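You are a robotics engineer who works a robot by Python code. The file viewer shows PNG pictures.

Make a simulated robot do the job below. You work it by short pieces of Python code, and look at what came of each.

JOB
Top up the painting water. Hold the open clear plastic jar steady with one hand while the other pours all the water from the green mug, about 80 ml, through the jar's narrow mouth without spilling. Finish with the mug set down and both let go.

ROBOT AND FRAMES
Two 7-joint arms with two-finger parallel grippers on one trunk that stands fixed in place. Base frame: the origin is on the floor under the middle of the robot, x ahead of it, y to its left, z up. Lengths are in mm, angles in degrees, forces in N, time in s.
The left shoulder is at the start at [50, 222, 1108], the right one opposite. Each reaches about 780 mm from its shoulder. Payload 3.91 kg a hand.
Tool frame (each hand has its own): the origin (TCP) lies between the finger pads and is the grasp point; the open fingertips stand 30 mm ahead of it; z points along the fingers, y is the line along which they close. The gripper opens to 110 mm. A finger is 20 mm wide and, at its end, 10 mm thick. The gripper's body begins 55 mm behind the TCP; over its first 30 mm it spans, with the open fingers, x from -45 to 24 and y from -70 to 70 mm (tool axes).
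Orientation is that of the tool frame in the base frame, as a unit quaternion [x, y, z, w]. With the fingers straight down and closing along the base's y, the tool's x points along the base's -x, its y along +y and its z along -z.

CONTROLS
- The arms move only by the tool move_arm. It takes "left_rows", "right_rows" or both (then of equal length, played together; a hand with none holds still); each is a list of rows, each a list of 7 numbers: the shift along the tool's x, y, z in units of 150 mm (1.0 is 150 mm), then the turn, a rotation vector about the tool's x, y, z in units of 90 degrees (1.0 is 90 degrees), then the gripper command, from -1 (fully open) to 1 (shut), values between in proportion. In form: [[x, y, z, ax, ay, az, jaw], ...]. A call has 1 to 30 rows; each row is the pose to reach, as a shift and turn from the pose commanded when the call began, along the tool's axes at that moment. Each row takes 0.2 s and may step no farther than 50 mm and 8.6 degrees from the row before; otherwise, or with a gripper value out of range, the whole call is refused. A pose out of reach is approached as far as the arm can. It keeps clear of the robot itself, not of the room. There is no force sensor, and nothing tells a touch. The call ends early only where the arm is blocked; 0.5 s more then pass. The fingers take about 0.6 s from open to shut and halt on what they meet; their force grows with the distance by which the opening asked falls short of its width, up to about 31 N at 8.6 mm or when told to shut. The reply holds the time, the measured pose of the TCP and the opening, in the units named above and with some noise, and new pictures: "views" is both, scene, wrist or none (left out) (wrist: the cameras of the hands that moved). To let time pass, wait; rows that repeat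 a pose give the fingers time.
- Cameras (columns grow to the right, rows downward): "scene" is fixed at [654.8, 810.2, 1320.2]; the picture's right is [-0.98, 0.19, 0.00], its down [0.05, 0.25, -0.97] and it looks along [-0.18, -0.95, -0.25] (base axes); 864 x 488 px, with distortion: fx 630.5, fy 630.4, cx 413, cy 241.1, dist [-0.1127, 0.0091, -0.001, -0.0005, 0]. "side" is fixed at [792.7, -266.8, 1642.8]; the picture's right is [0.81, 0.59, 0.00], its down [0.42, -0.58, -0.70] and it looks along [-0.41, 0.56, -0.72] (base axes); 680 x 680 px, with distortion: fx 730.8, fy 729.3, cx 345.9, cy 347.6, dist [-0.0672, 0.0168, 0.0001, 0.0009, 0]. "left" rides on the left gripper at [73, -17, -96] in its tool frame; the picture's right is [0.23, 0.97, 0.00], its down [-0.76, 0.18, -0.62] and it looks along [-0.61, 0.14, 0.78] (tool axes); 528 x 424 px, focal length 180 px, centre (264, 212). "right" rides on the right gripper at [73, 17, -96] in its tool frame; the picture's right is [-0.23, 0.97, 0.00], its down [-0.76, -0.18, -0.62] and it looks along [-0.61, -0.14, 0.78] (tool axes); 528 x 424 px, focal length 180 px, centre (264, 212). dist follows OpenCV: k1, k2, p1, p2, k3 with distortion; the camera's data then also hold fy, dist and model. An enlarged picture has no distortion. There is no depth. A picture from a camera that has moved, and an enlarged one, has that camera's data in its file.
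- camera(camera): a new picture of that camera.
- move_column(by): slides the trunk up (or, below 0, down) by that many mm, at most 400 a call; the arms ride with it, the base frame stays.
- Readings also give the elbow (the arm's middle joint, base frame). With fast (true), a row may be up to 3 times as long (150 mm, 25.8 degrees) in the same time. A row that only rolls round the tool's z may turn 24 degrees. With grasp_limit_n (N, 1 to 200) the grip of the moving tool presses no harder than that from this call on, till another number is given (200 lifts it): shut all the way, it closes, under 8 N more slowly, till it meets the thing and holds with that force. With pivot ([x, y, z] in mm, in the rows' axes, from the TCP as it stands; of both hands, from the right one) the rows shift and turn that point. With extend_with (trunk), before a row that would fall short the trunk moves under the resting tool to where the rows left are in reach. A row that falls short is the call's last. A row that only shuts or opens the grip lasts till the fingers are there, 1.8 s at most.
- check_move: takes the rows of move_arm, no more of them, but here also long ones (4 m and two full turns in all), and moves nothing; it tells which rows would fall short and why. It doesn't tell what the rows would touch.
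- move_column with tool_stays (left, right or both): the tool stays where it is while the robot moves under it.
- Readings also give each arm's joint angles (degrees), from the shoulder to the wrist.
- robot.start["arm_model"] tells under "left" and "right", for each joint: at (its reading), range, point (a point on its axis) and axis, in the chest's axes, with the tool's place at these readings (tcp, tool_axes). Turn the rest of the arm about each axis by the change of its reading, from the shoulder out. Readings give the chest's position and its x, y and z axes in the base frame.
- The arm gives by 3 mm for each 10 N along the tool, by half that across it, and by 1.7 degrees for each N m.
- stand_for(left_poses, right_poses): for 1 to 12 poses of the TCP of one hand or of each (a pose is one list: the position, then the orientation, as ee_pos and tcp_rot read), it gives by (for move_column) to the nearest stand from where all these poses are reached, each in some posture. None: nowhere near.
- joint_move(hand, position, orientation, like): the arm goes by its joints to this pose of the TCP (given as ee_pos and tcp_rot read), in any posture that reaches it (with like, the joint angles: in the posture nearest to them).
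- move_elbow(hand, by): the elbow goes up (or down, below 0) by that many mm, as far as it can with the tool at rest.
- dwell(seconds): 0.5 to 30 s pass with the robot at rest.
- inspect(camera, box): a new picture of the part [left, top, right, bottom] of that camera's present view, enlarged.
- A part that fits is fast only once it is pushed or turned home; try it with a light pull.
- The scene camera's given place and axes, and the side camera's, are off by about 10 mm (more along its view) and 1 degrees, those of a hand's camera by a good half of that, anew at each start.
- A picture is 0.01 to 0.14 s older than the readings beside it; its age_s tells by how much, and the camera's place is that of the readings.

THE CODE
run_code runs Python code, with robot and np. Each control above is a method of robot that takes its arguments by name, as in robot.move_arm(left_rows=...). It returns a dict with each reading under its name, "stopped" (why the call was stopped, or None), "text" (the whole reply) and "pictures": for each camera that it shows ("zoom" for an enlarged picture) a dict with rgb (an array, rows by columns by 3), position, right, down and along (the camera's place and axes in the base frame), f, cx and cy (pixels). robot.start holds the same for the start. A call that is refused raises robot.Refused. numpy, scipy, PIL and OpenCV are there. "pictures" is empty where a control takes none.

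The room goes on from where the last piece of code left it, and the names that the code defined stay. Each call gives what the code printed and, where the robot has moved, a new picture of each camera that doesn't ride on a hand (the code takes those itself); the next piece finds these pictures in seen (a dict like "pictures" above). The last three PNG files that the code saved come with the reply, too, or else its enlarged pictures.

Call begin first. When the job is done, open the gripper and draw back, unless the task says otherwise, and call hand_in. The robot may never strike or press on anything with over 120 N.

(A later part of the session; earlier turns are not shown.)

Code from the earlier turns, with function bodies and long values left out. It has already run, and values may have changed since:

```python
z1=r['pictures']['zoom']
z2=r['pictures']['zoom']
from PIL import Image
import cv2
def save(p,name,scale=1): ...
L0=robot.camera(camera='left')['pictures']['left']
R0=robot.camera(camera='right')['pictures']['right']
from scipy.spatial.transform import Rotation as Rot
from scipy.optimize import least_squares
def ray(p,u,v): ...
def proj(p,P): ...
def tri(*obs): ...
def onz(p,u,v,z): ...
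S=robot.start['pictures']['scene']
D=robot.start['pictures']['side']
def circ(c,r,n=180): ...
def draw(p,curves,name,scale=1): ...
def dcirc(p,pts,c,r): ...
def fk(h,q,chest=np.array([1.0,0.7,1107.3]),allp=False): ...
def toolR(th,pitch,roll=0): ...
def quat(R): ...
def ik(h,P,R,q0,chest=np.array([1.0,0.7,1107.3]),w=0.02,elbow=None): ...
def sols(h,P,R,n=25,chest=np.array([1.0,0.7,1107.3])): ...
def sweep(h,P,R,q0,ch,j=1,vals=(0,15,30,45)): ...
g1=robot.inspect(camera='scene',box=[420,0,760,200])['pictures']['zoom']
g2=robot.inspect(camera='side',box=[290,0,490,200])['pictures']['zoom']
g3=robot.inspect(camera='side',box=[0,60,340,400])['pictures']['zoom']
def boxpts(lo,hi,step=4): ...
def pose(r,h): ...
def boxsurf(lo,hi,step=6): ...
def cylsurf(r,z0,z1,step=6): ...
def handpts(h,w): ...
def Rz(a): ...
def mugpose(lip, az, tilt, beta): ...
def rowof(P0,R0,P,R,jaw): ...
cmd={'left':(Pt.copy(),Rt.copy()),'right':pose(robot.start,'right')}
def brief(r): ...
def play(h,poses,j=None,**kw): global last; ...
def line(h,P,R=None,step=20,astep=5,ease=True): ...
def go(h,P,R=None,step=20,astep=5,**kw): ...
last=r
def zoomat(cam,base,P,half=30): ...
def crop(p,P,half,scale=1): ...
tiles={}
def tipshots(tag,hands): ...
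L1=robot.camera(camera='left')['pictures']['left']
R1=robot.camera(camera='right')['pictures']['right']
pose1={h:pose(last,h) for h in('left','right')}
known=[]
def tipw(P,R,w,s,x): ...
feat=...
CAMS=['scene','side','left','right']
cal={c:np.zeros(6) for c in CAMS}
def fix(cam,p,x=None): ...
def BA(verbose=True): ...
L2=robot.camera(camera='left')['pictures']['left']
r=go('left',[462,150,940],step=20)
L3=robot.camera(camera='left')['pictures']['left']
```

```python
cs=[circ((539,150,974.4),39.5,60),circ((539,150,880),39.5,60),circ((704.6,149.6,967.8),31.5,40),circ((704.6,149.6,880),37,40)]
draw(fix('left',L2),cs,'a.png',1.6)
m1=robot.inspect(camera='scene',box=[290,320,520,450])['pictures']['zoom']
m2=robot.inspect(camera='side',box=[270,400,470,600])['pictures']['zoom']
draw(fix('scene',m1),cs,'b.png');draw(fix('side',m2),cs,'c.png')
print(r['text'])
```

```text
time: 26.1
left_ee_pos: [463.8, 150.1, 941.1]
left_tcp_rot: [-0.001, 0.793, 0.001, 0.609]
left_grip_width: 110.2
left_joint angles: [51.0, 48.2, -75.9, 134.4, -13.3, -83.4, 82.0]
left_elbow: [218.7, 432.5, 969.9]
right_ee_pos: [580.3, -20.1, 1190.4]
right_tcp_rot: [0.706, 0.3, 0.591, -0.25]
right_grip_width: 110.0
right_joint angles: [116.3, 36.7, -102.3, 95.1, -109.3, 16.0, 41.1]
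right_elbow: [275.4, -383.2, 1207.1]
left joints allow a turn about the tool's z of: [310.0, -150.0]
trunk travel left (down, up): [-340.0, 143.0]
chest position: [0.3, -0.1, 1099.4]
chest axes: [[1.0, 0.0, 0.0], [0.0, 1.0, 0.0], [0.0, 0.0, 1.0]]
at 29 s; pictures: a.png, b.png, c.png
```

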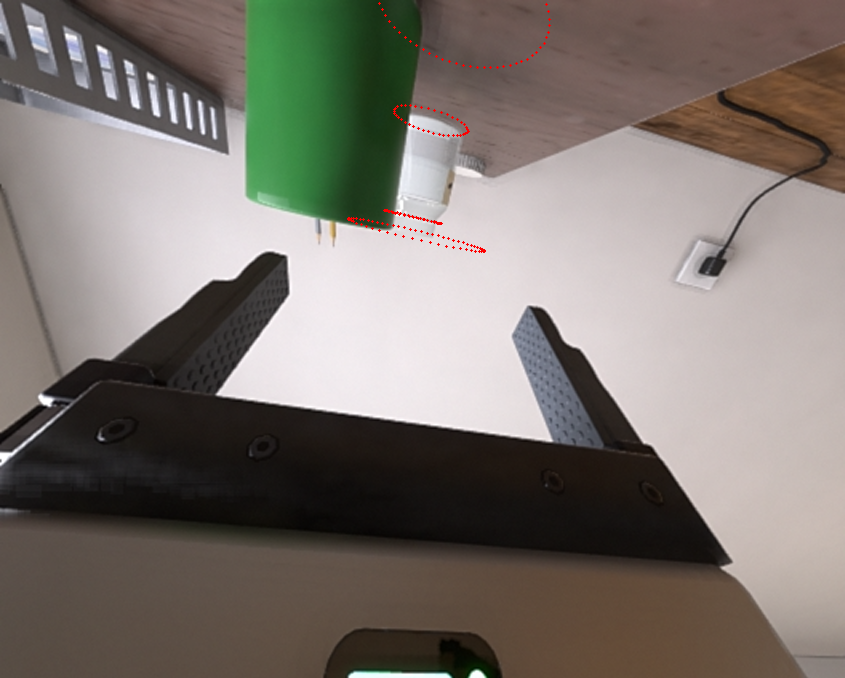

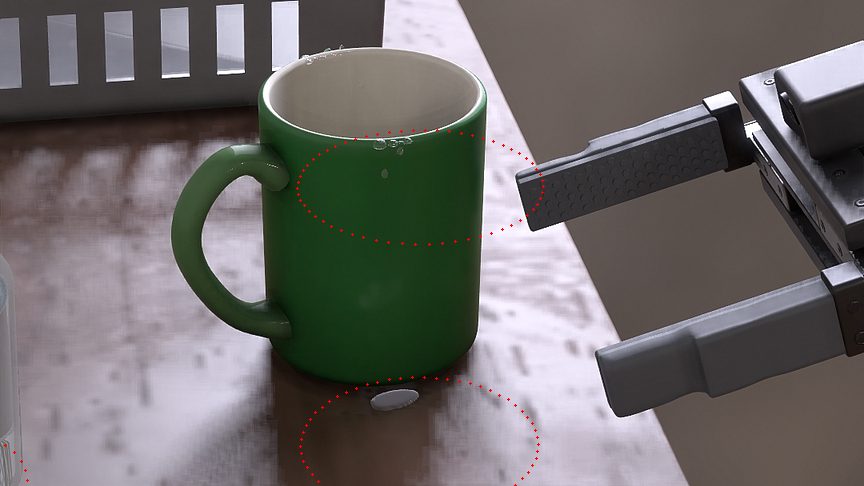

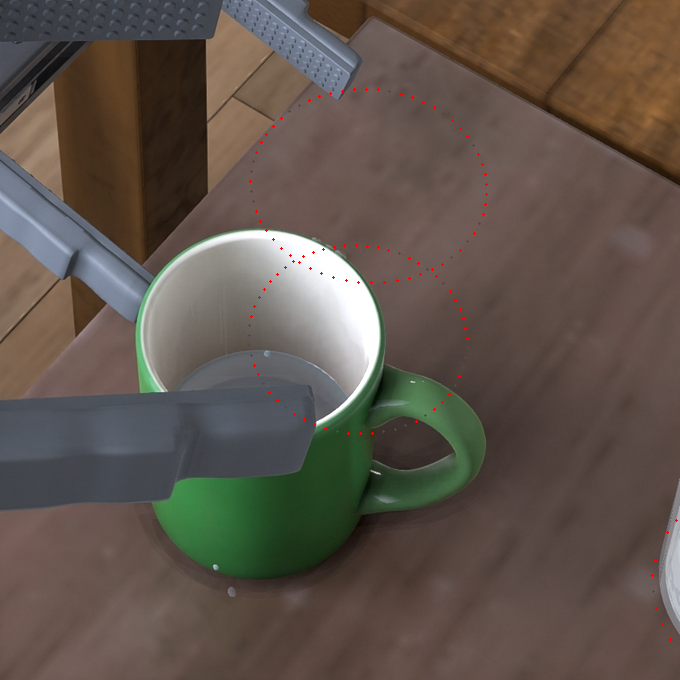

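```python
for key,lst in {('B','scene','left',1):[(-10,116,43),(10,138,123)],('B','scene','left',-1):[(-10,130,65),(10,150,133)],('B','side','left',1):[(-10,124,148),(10,101,192)]}.items():
    c,P,R,w=tiles[key]
    for x,u,v in lst: known.append((key[1],c,(u,v),tipw(P,R,w,key[3],x),2.5))
feat['ring'].append(('left',L3,(250.3,173.8),1))
feat['c1'].append(('left',L3,(499,157.3),1.5));feat['c1'].append(('side',m2,(372,15),3))
feat['c2'].append(('left',L2,(310,111),1))
feat['py']=[('left',L1,(160.3,95),1),('left',L2,(208.3,154.3),1),('side',D,(606,673),1.5)]
feat['mug2']=[('scene',m1,(373,93.5),1.5),('side',m2,(260,333),2)]
F=BA()
mug=F['mug2'].copy()
cs=[circ(mug,39.5,60),circ([mug[0],mug[1],880],39.5,60),circ(F['ring'],31.5,40),circ([*F['ring'][:2],880],37,40)]
L4=robot.camera(camera='left')['pictures']['left']
draw(fix('left',L4),cs,'a.png',2);draw(fix('left',L2),cs,'b.png',2);draw(fix('scene',m1),cs,'c.png')
```

```text
scene [ 3.31  3.89  0.73 -0.72 -0.06 -0.33]
side [ 0.77 -3.43 -1.84 -0.17  0.21 -0.49]
left [ 7.03 -3.35 10.46 -0.18 -0.5  -0.1 ]
right [ 1.07  1.71  2.93  0.03  0.11 -0.14]
known scene (124, 43) [3.18 6.19]
known scene (151, 134) [2.13 6.81]
known scene (144, 49) [5.57 2.24]
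known side (152, 112) [ 7.71 -1.69]
known side (127, 87) [-0.21 -6.26]
known scene (336.15384615384613, 410.0) [4.41 0.81]
known scene (138, 123) [-1.65 -7.1 ]
mug right (367.5, 157) [-1.23  3.31]
c2 right (286.5, 174.5) [-0.7  -2.28]
rms 0.8546914185286554
mug [539.5  149.78 975.08]
ring [704.61 149.02 968.66]
lid [819.61 206.48 897.99]
c1 [457.84 276.51 879.2 ]
c2 [903.85 278.37 882.47]
c3 [ 457.62 -411.68  881.64]
hd [431.77  13.15 793.64]
py [ 840.     40.12 1039.66]
mug2 [544.75  80.72 975.62]
at 29 s; pictures: a.png, b.png, c.png
```

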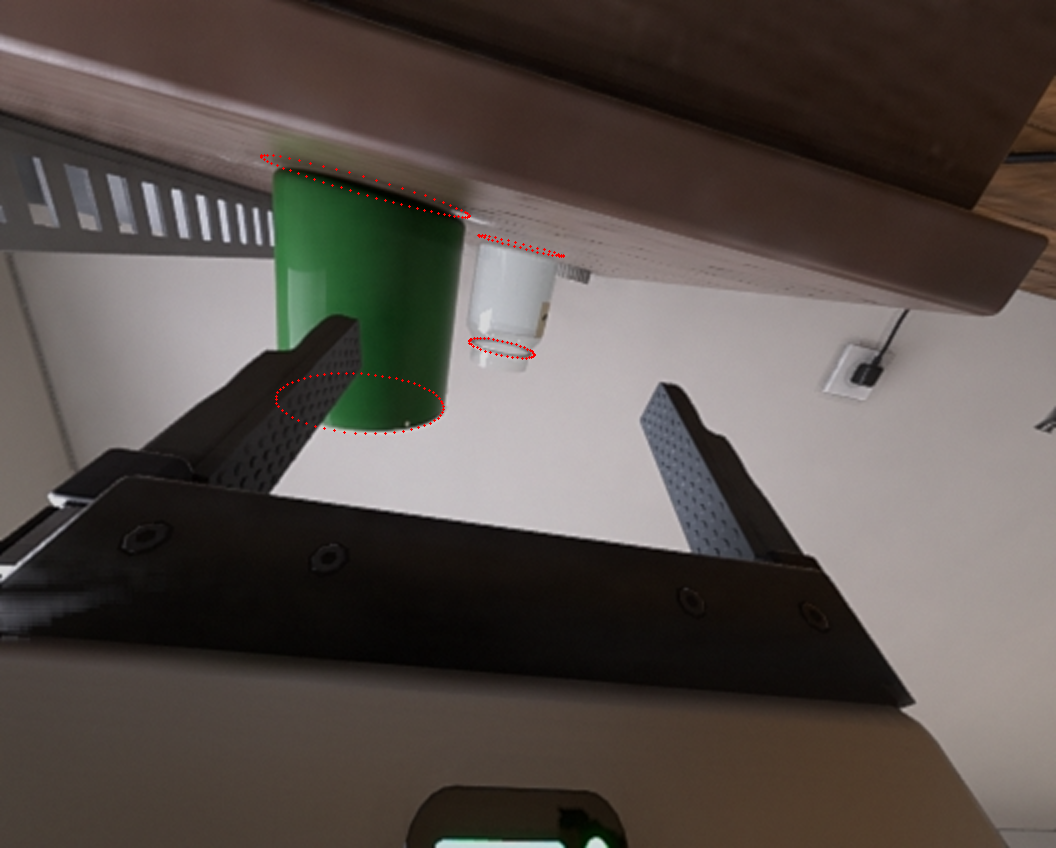

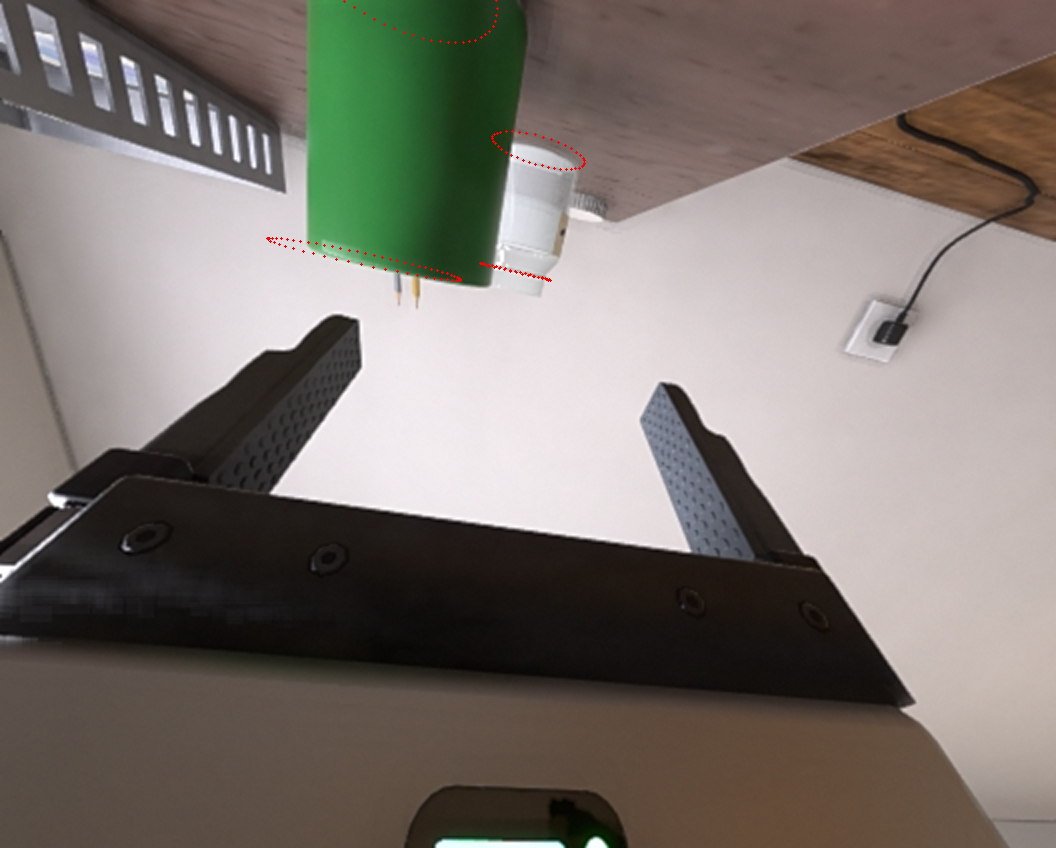

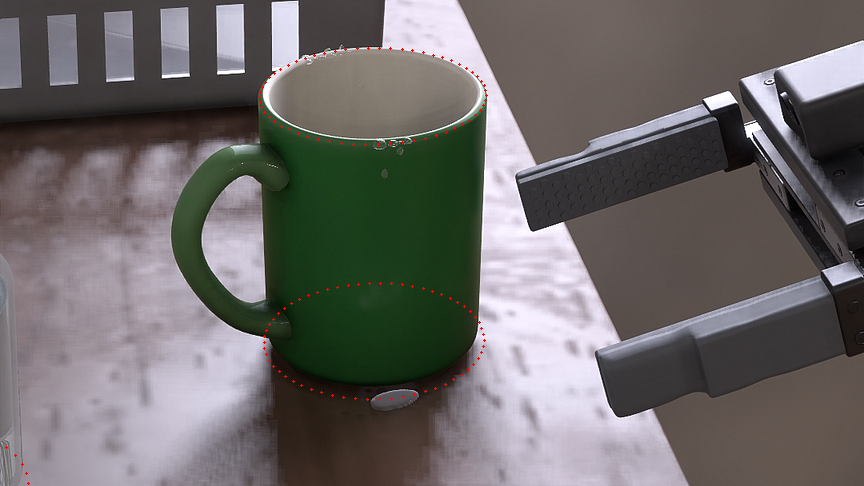

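```python
print('handle',tri((fix('scene',m1),172,235),(fix('side',m2),487,440)))
r=go('left',[458,81,934],step=15);brief(r)
L5=robot.camera(camera='left')['pictures']['left']
draw(fix('left',L5),cs,'a.png',2)
```

```text
handle (array([616.19, 109.04, 943.01]), [0.9, 0.9])
left [457.8, 79.8, 935.3] [0.0, 0.793, 0.001, 0.609] w 110.2 q [51.8, 32.3, -78.9, 128.9, -17.1, -93.2, 79.3] el [258.8, 365.7, 940.8]
right [580.3, -20.1, 1190.4] [0.706, 0.301, 0.59, -0.25] w 110.0 q [116.6, 36.6, -102.4, 95.0, -108.6, 16.0, 40.7] el [275.4, -383.2, 1207.1]
t 30.9 chest [-0.5, -0.4, 1098.8] stopped None []
at 31 s; pictures: scene, side, a.png
```

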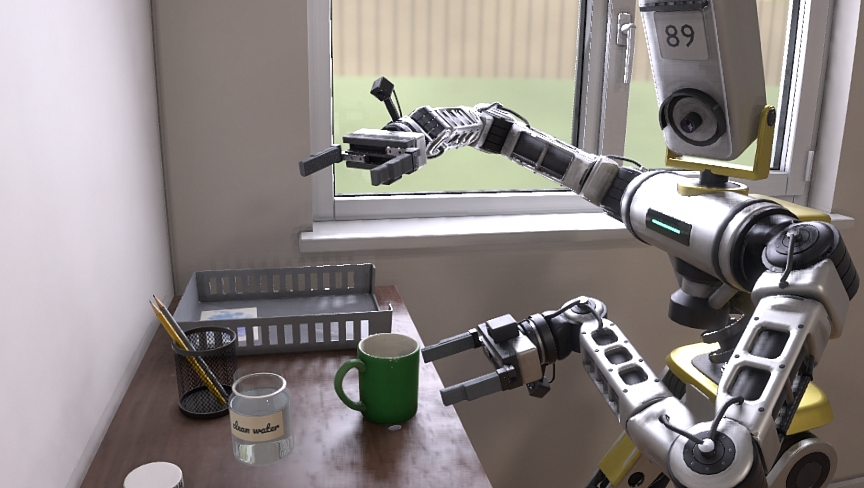

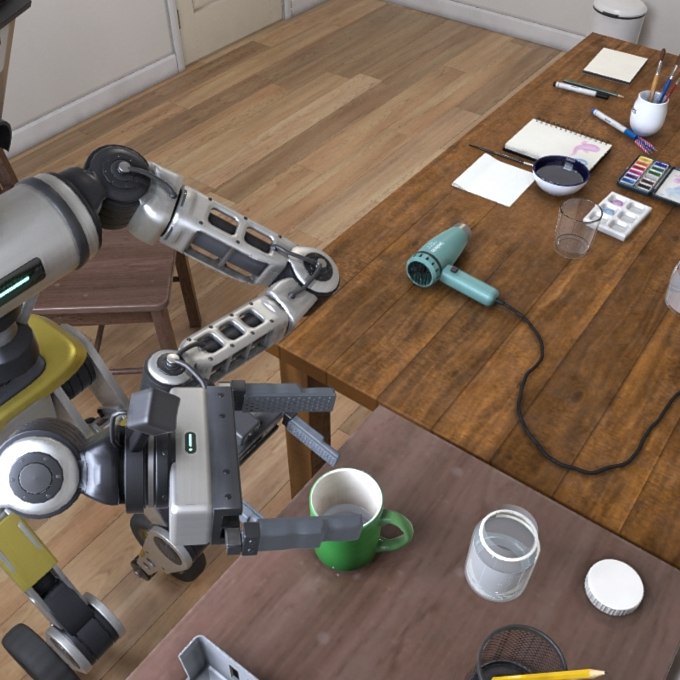

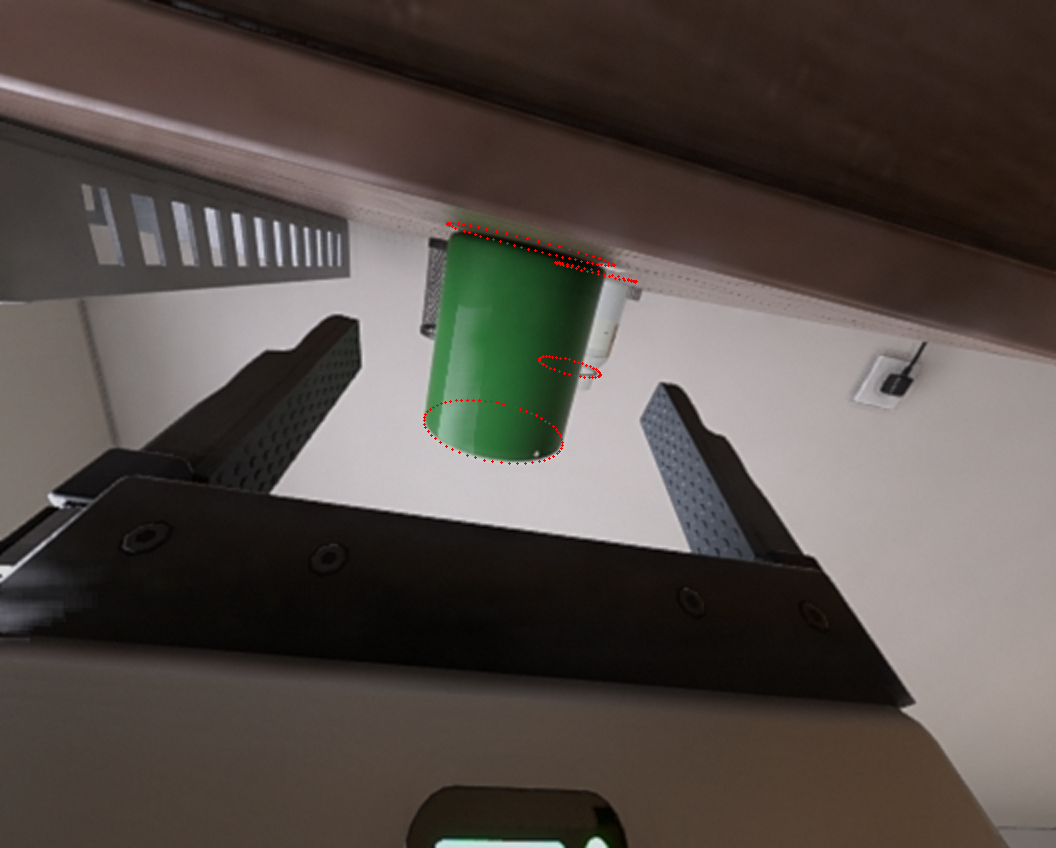

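```python
r=go('left',[505,81,931],step=12);brief(r)
L6=robot.camera(camera='left')['pictures']['left']
draw(fix('left',L6),cs,'a.png',2)
m3=robot.inspect(camera='scene',box=[330,300,570,440])['pictures']['zoom'];save(m3,'b.png')
```

```text
left [505.3, 80.7, 930.6] [0.0, 0.793, 0.001, 0.609] w 110.2 q [54.0, 31.5, -76.8, 119.7, -13.8, -84.9, 79.7] el [266.2, 361.2, 945.1]
right [580.3, -20.1, 1190.3] [0.706, 0.301, 0.59, -0.251] w 110.0 q [116.5, 36.7, -102.4, 95.1, -108.8, 16.0, 40.8] el [275.4, -383.2, 1207.1]
t 32.4 chest [-0.5, -0.4, 1099.3] stopped None []
at 32 s; pictures: scene, side, a.png, b.png
```

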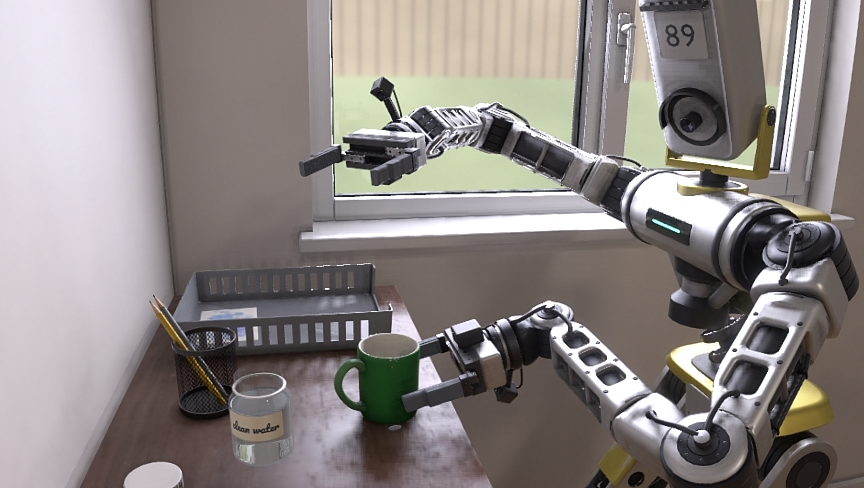

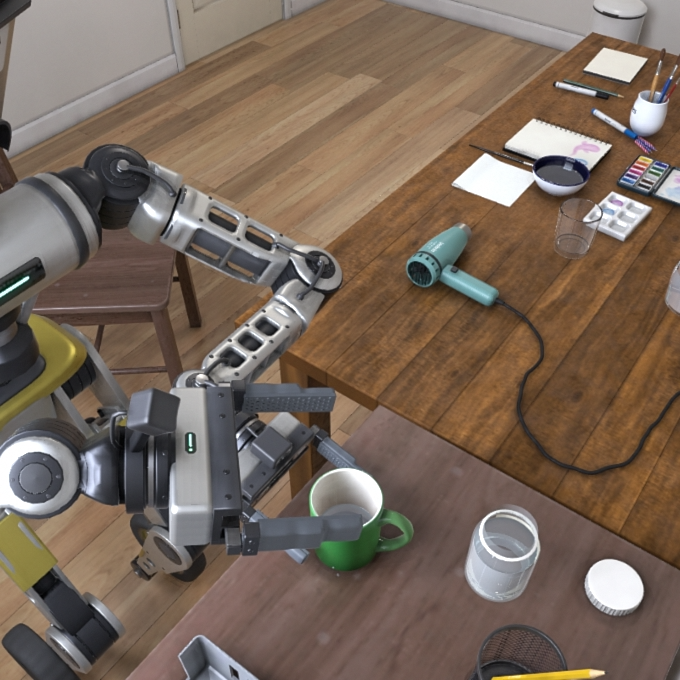

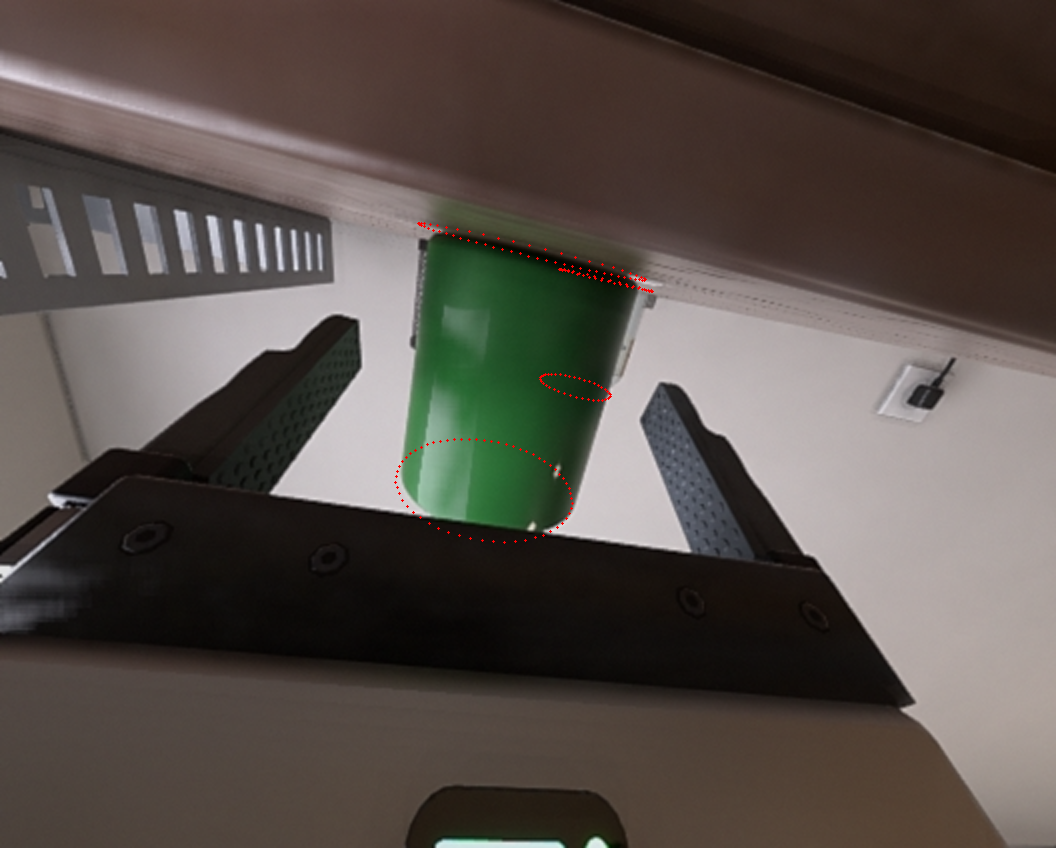

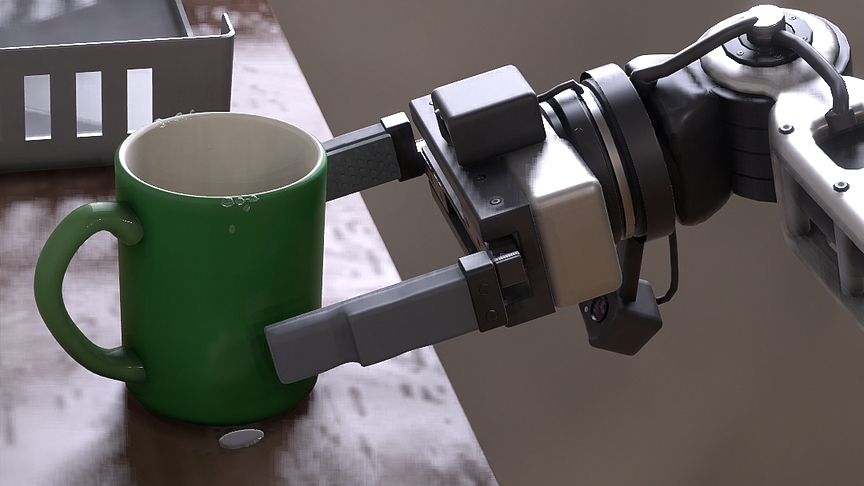

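```python
r=go('left',[538,81.5,929],step=10);brief(r)
L7=robot.camera(camera='left')['pictures']['left']
draw(fix('left',L7),cs,'a.png',2)
r=play('left',[cmd['left']]*3,j=1-2*90/110);brief(r)
m3=robot.inspect(camera='scene',box=[330,300,570,440])['pictures']['zoom'];save(m3,'b.png')
L8=robot.camera(camera='left')['pictures']['left']
draw(fix('left',L8),cs,'c.png',2)
```

```text
left [539.1, 81.9, 927.8] [0.0, 0.793, 0.001, 0.609] w 110.2 q [55.2, 30.4, -75.1, 113.0, -12.1, -79.4, 79.2] el [272.2, 359.3, 949.0]
right [580.3, -20.1, 1190.4] [0.706, 0.301, 0.59, -0.251] w 110.0 q [116.5, 36.7, -102.4, 95.1, -108.8, 16.0, 40.8] el [275.4, -383.2, 1207.1]
t 33.9 chest [-0.5, -0.4, 1099.3] stopped None []
left [539.2, 81.8, 927.8] [0.0, 0.793, 0.001, 0.609] w 90.2 q [55.2, 30.4, -75.1, 113.0, -12.1, -79.4, 79.2] el [272.2, 359.3, 949.0]
right [580.3, -20.1, 1190.3] [0.706, 0.301, 0.59, -0.251] w 110.0 q [116.5, 36.7, -102.4, 95.1, -108.8, 16.0, 40.8] el [275.4, -383.2, 1207.1]
t 34.8 chest [-0.5, -0.4, 1099.3] stopped None []
at 35 s; pictures: scene, side, a.png, b.png, c.png
```

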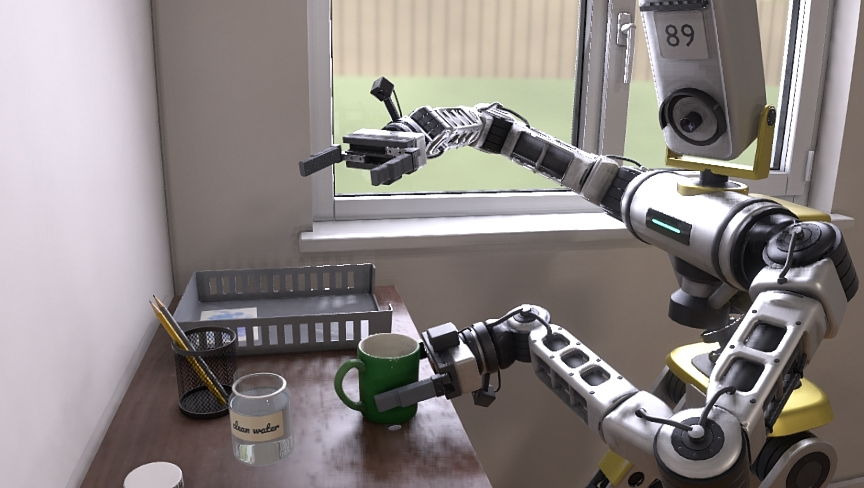

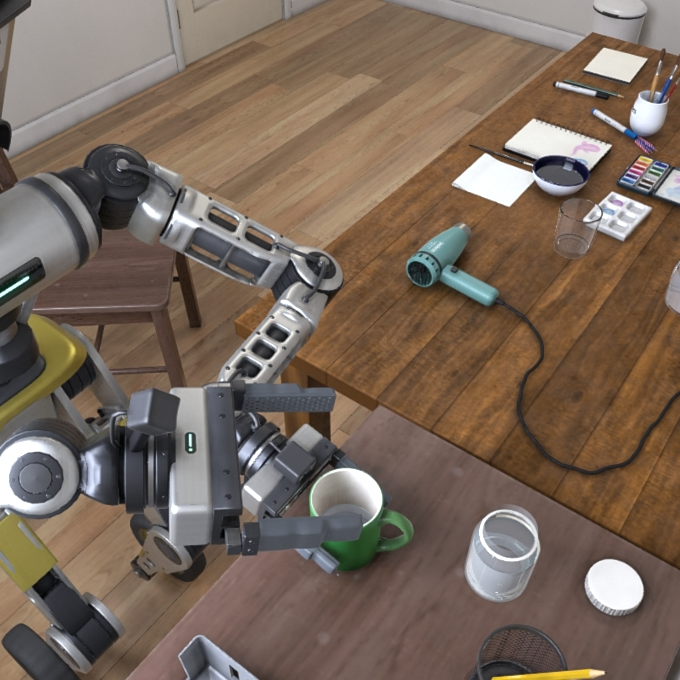

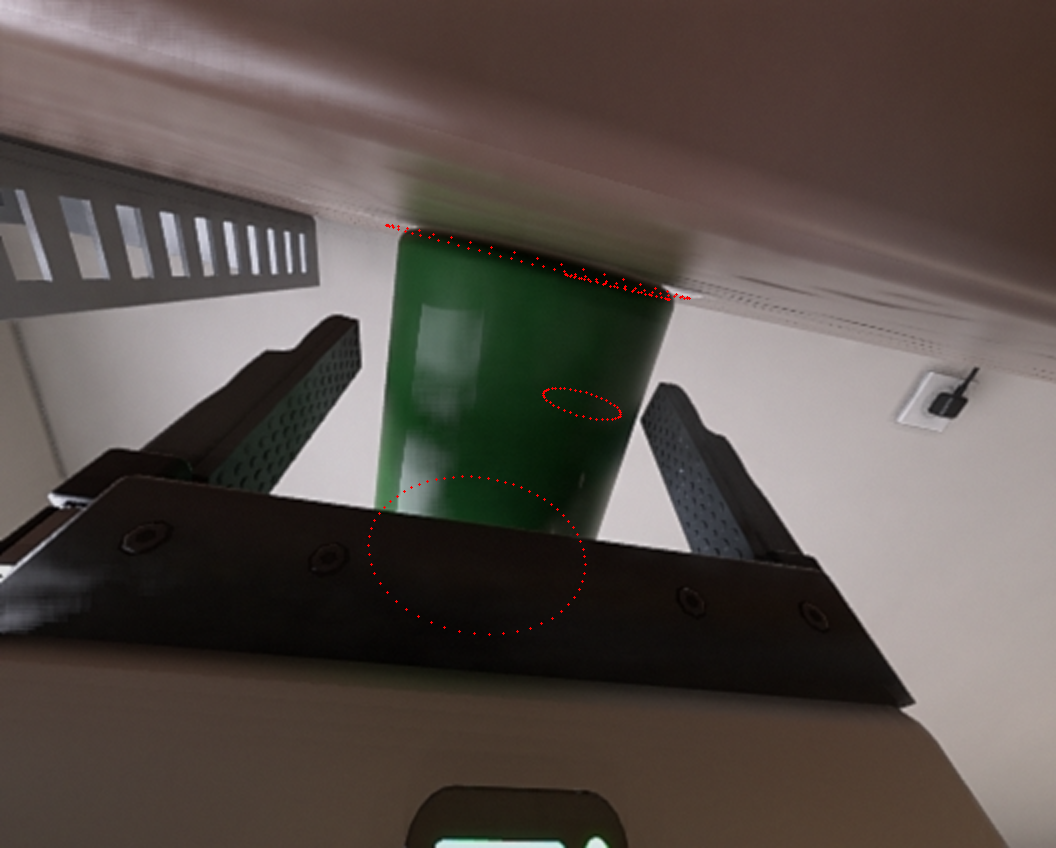

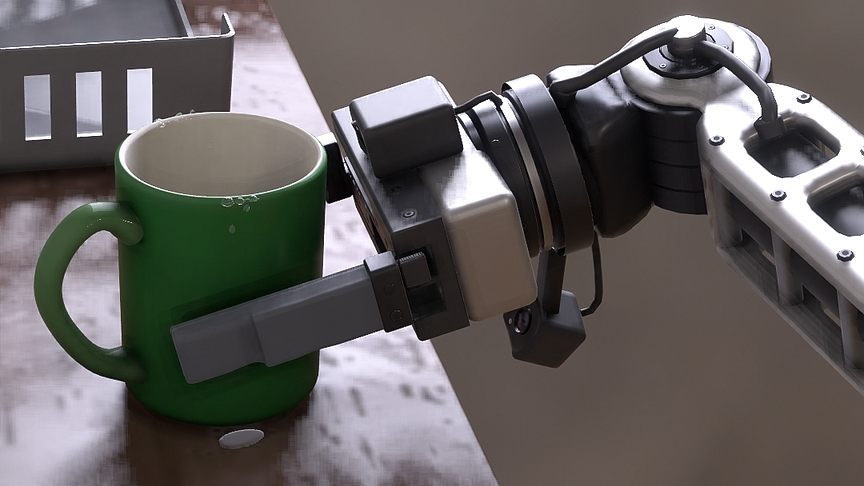

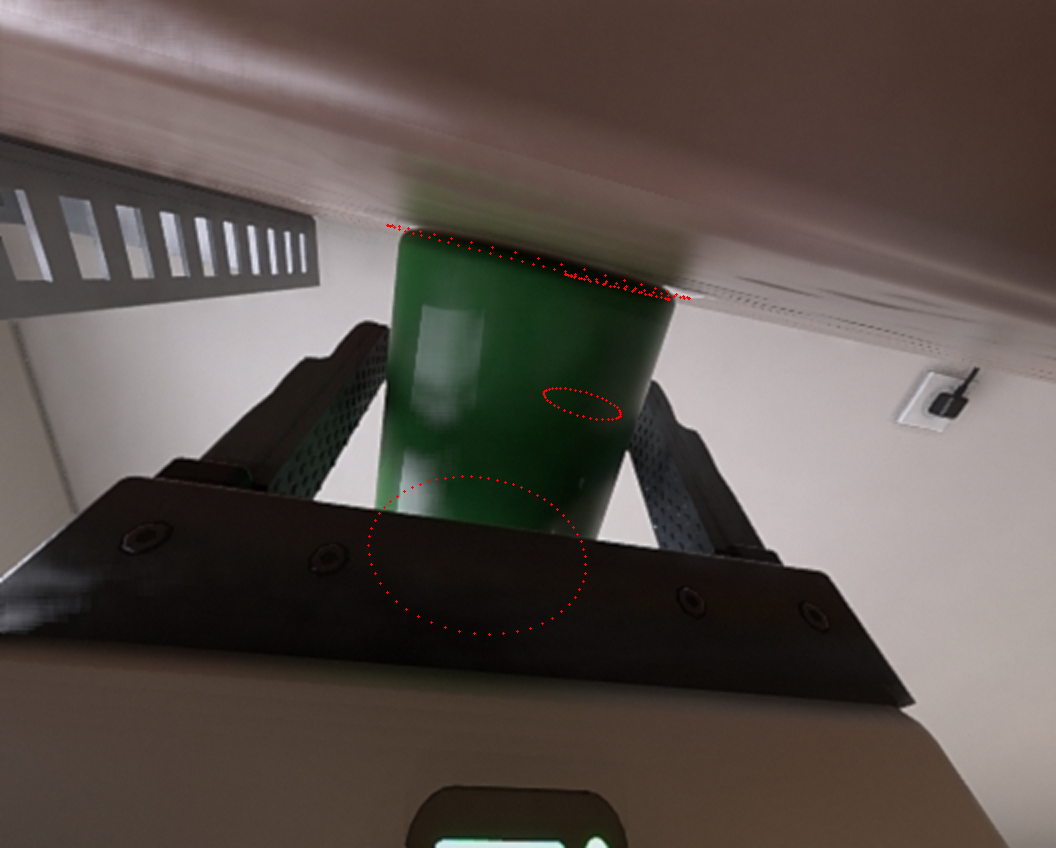

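```python
r=play('left',[cmd['left']]*8,j=1,grasp_limit_n=7);brief(r)
r=play('left',[cmd['left']]*5,j=1,grasp_limit_n=200);brief(r)
m4=robot.inspect(camera='scene',box=[330,300,570,440])['pictures']['zoom']
m5=robot.inspect(camera='side',box=[270,420,430,580])['pictures']['zoom']
draw(fix('scene',m4),cs,'a.png');draw(fix('side',m5),cs,'b.png')
L8=robot.camera(camera='left')['pictures']['left']
draw(fix('left',L8),cs,'c.png',2)
Pg,Rg=pose(last,'left')
```

```text
left [539.2, 81.9, 927.9] [0.0, 0.793, 0.001, 0.609] w 77.6 q [55.2, 30.4, -75.1, 113.0, -12.1, -79.4, 79.2] el [272.2, 359.3, 949.0]
right [580.3, -20.1, 1190.3] [0.706, 0.301, 0.59, -0.251] w 110.0 q [116.5, 36.7, -102.4, 95.1, -108.8, 16.0, 40.8] el [275.4, -383.2, 1207.1]
t 37.6 chest [-0.5, -0.4, 1099.3] stopped None []
left [539.2, 81.9, 927.9] [0.0, 0.793, 0.001, 0.609] w 77.3 q [55.2, 30.4, -75.1, 113.0, -12.1, -79.4, 79.2] el [272.2, 359.3, 949.0]
right [580.3, -20.1, 1190.3] [0.706, 0.301, 0.59, -0.251] w 110.0 q [116.5, 36.7, -102.4, 95.1, -108.8, 16.0, 40.8] el [275.4, -383.2, 1207.1]
t 38.7 chest [-0.5, -0.4, 1099.3] stopped None []
at 39 s; pictures: scene, side, a.png, b.png, c.png
```

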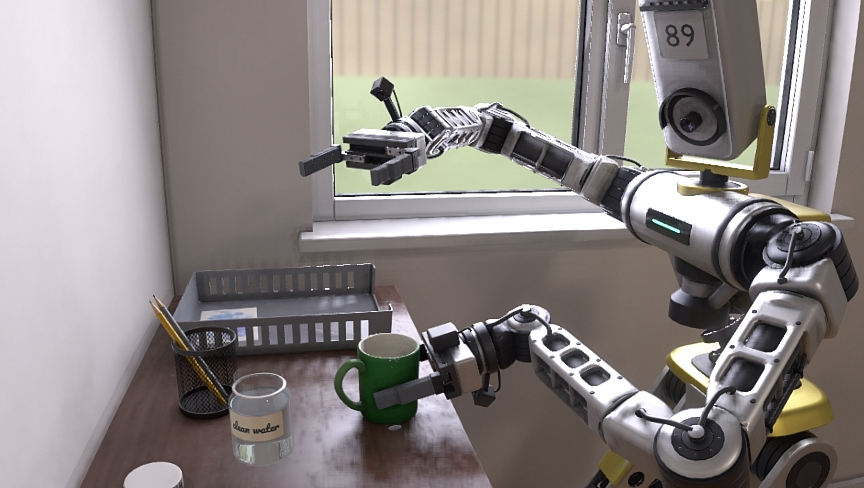

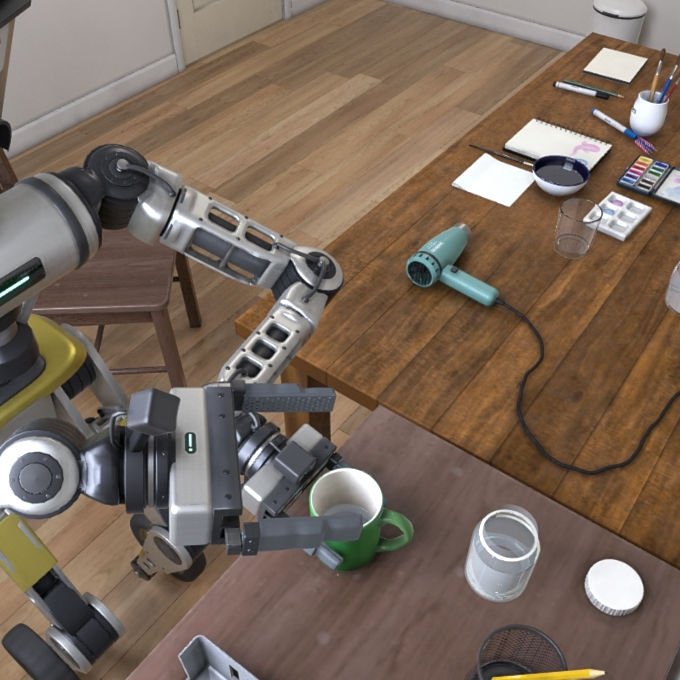

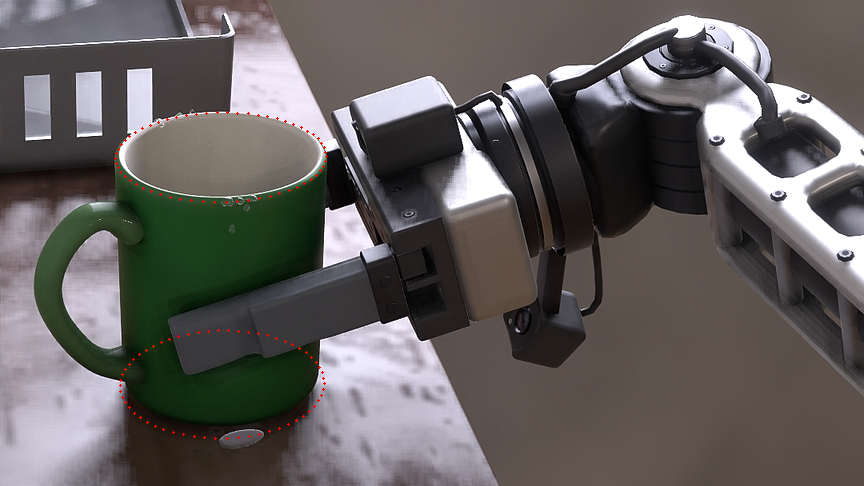

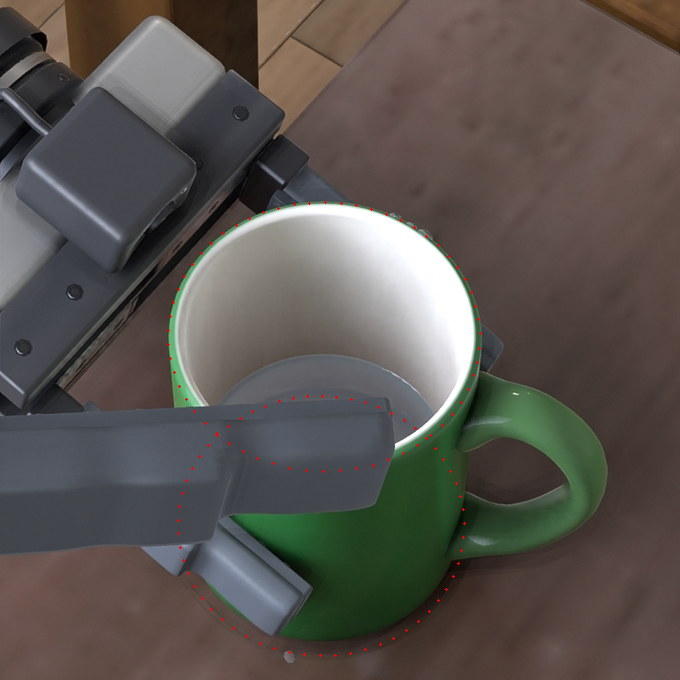

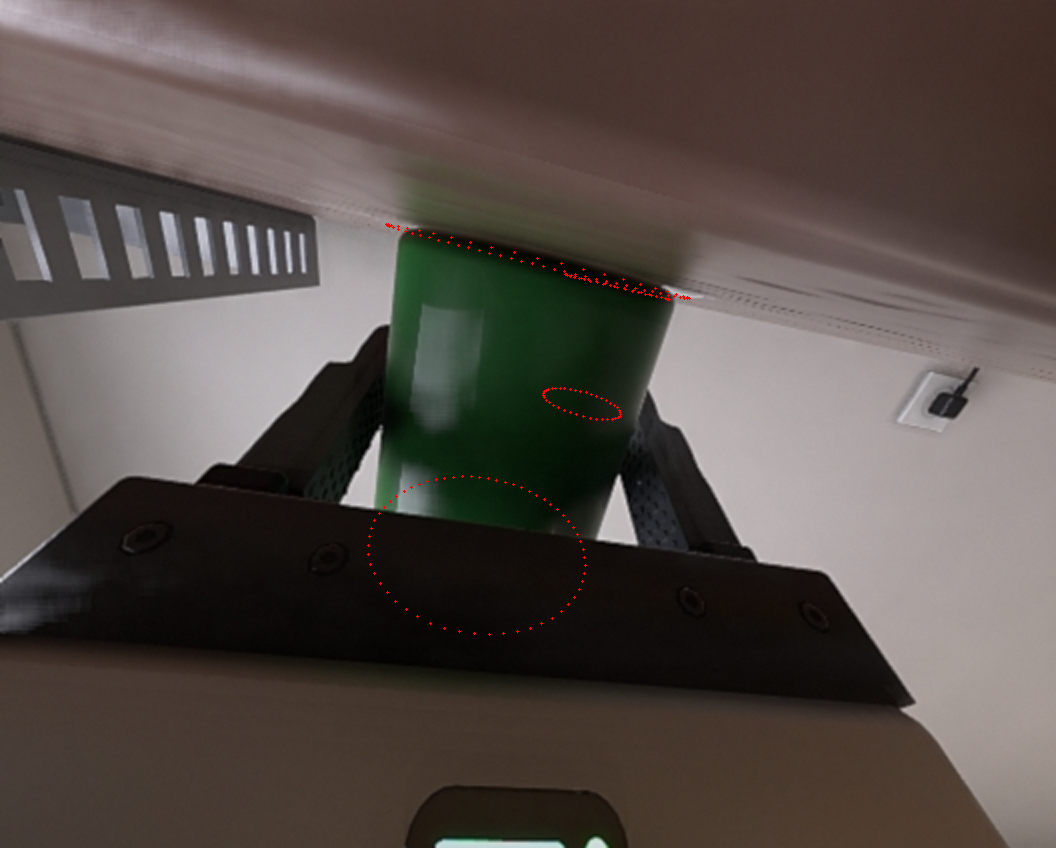

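```python
MR=39.0;ZT=883
gP=Pg-np.array([544.7,81.7,975.8]);gR=Rg.copy();print(gP)
r=go('left',[538,81.5,1010],step=8);brief(r)
r=go('left',[560,270,1030],step=12);brief(r)
def mugnow(r=None):
    P,R=pose(r or last,'left');Rm=R@gR.T;return P-Rm@gP,Rm
def mugcurves(r=None):
    Pm,Rm=mugnow(r);return [circ((0,0,0),MR,60)@Rm.T+Pm,circ((0,0,-88),MR,60)@Rm.T+Pm]
Pm,Rm=mugnow()
a=zoomat('scene',S,Pm-[0,0,40],80);b=zoomat('side',D,Pm-[0,0,30],90)
draw(fix('scene',a),mugcurves(),'a.png');draw(fix('side',b),mugcurves(),'b.png')
L9=robot.camera(camera='left')['pictures']['left'];draw(fix('left',L9),mugcurves()+cs[2:],'c.png',2)
```

```text
[ -5.5   0.2 -47.9]
left [537.3, 82.4, 1010.2] [0.0, 0.794, 0.001, 0.608] w 77.3 q [63.9, 29.9, -69.6, 117.7, -0.6, -86.1, 72.5] el [294.1, 351.4, 986.9]
right [580.1, -20.0, 1188.6] [0.706, 0.3, 0.591, -0.25] w 110.0 q [116.4, 36.7, -102.3, 95.1, -109.0, 16.0, 40.9] el [275.4, -383.2, 1207.1]
t 42.3 chest [0.5, -0.5, 1097.7] stopped None []
left [560.8, 270.0, 1029.6] [-0.001, 0.794, 0.001, 0.607] w 77.3 q [60.8, 63.3, -59.5, 119.2, 15.9, -56.9, 67.6] el [184.4, 482.4, 1033.6]
right [580.2, -19.8, 1188.6] [0.706, 0.301, 0.59, -0.251] w 110.0 q [116.4, 36.7, -102.4, 95.1, -108.9, 16.0, 40.8] el [275.4, -383.2, 1207.1]
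t 47.5 chest [0.5, -0.3, 1097.5] stopped None []
at 48 s; pictures: scene, side, a.png, b.png, c.png
```

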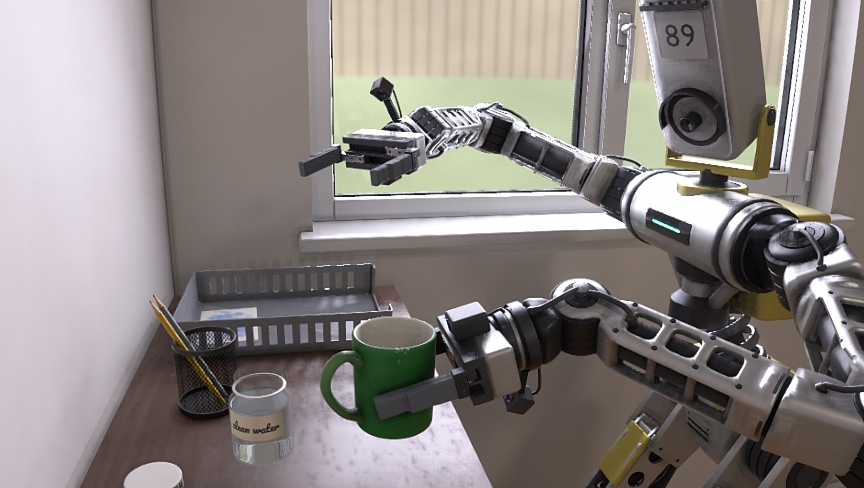

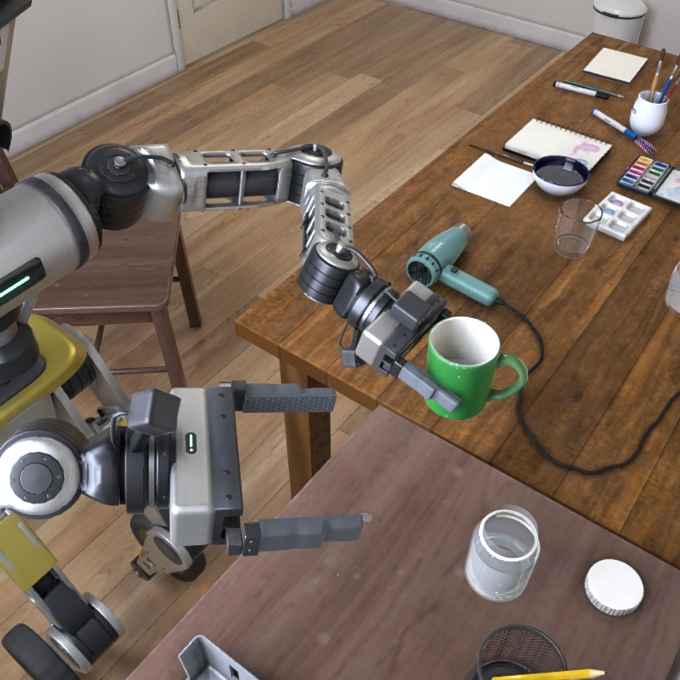

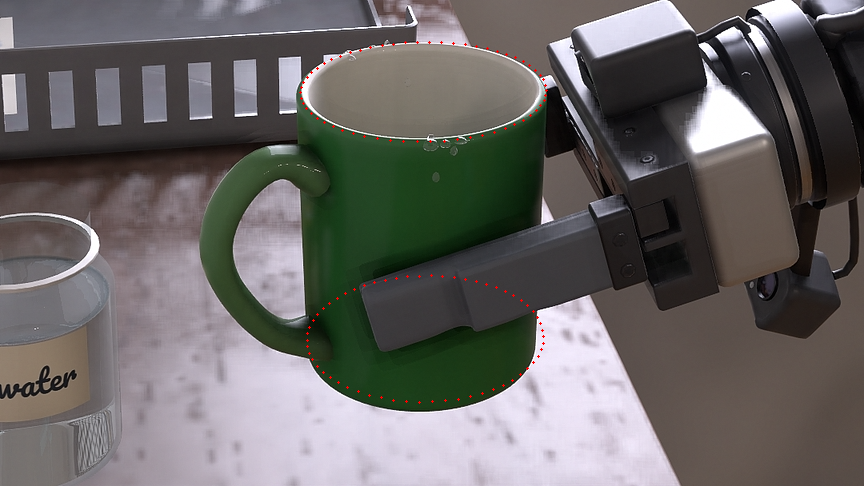

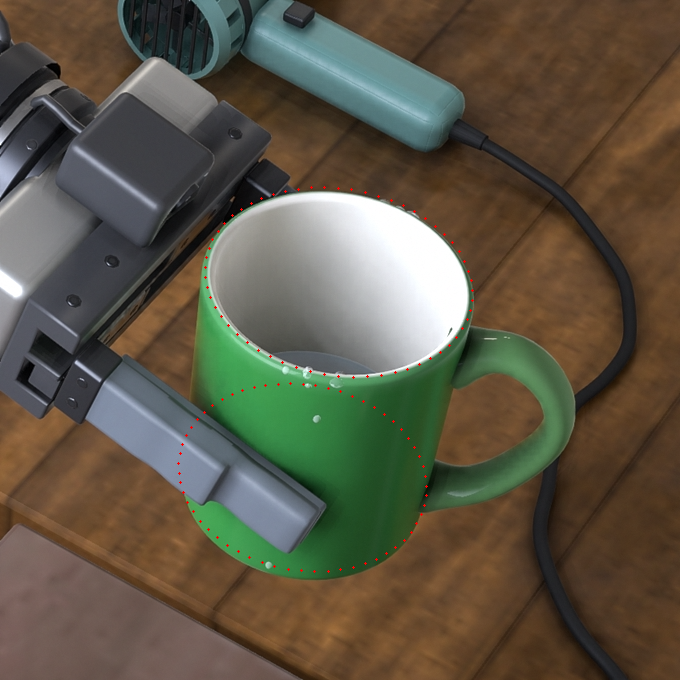

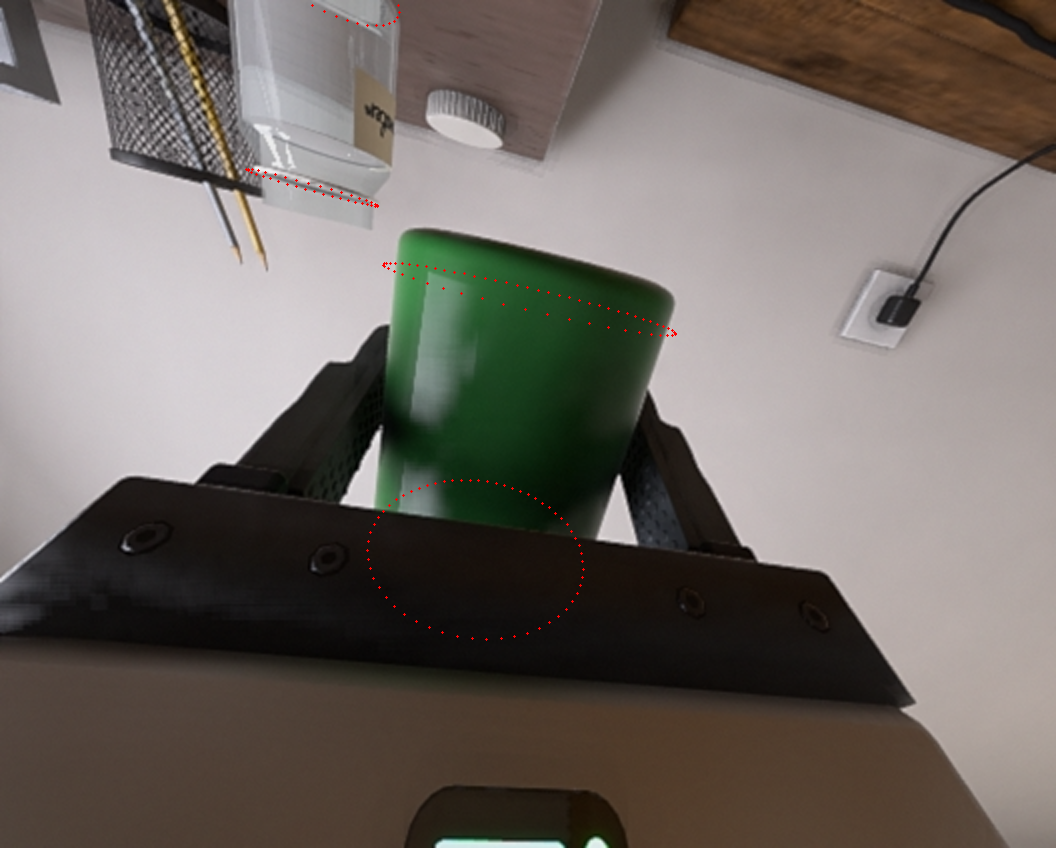

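```python
Sf=fix('scene',S);Df=fix('side',D)
print('tray near front top',tri((Sf,391,311),(Df,197,636)),tri((Sf,391,311),(Df,197,636),(fix('right',R0),502/2,320/2)))
print('tray near bottom front',onz(Sf,389,346,881),'back',onz(Sf,240,356,881))
print('tray near back top',tri((fix('left',L2),286/2,193/2),(fix('left',L7),319/2,286/2),(fix('right',R0),550/2,484/2)))
print('cup',tri((Sf,204,339),(Df,521,668)))
t1=robot.inspect(camera='scene',box=[130,250,430,430])['pictures']['zoom'];save(t1,'a.png')
t2=robot.inspect(camera='side',box=[140,480,340,680])['pictures']['zoom'];save(t2,'b.png')
jar=np.array([704.6,149,881.])
for pitch in(10,15,18):
  for th in (44,48):
    RR=toolR(th,pitch);a=np.array([np.cos(np.radians(th)),np.sin(np.radians(th)),0])
    for back in(8,25):
        q,e,el=ik('right',jar+[0,0,48]-back*a,RR,[77,-11,-98,23,-13,14,-106],chest=np.array(last['chest position']),elbow=np.array([330,-170,1050]))
        print(pitch,th,back,q.round(0),round(e,1),el.round(0),fk('right',q,np.array(last['chest position']),True)[2][5].round(0))
```

```text
tray near front top (array([ 510.74, -116.86,  943.71]), [0.9, 0.9]) (array([ 504.63, -115.  ,  937.78]), [9.0, 2.6, 10.6])
tray near bottom front [ 514.64 -120.45  881.  ] back [ 751.93 -120.78  881.  ]
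tray near back top (array([ 807.52, -100.69,  942.12]), [9.1, 4.8, 11.2])
cup (array([779.7 ,  28.93, 978.29]), [0.3, 0.3])
10 44 8 [  75.  -12.  -88.   24.    0.    7. -103.] 0.0 [ 327. -140. 1023.] [564.  13. 962.]
10 44 25 [ 74.  -4. -87.  39.  -5.   0. -98.] 0.0 [ 334. -180. 1017.] [552.   2. 962.]
10 48 8 [  75.  -16.  -90.   14.   -1.   17. -100.] 0.2 [ 322. -122. 1027.] [574.   4. 962.]
10 48 25 [  75.   -5.  -90.   34.    1.    8. -102.] 0.0 [ 335. -176. 1023.] [563.  -9. 962.]
15 44 8 [  80.  -13. -106.   24.   -1.    7.  -82.] 0.0 [ 331. -138. 1045.] [567.  16. 978.]
15 44 25 [  82.   -5. -105.   39.    5.   -0.  -89.] 0.0 [ 341. -177. 1051.] [555.   4. 978.]
15 48 8 [  79.  -16. -100.   15.   -7.   16.  -83.] 0.2 [ 325. -123. 1039.] [576.   7. 978.]
15 48 25 [  81.   -6. -104.   35.    0.    7.  -86.] 0.0 [ 340. -173. 1048.] [565.  -6. 978.]
18 44 8 [  83.  -14. -115.   23.   -4.    8.  -69.] 0.0 [ 332. -132. 1056.] [569.  18. 988.]
18 44 25 [  86.   -7. -115.   38.    9.    1.  -82.] 0.0 [ 343. -169. 1071.] [557.   6. 988.]
18 48 8 [  80.  -17. -106.   13.  -11.   18.  -73.] 0.3 [ 324. -116. 1044.] [578.   9. 988.]
18 48 25 [  85.   -7. -111.   34.   -2.    8.  -76.] 0.0 [ 342. -168. 1062.] [567.  -4. 988.]
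at 48 s; pictures: a.png, b.png
```

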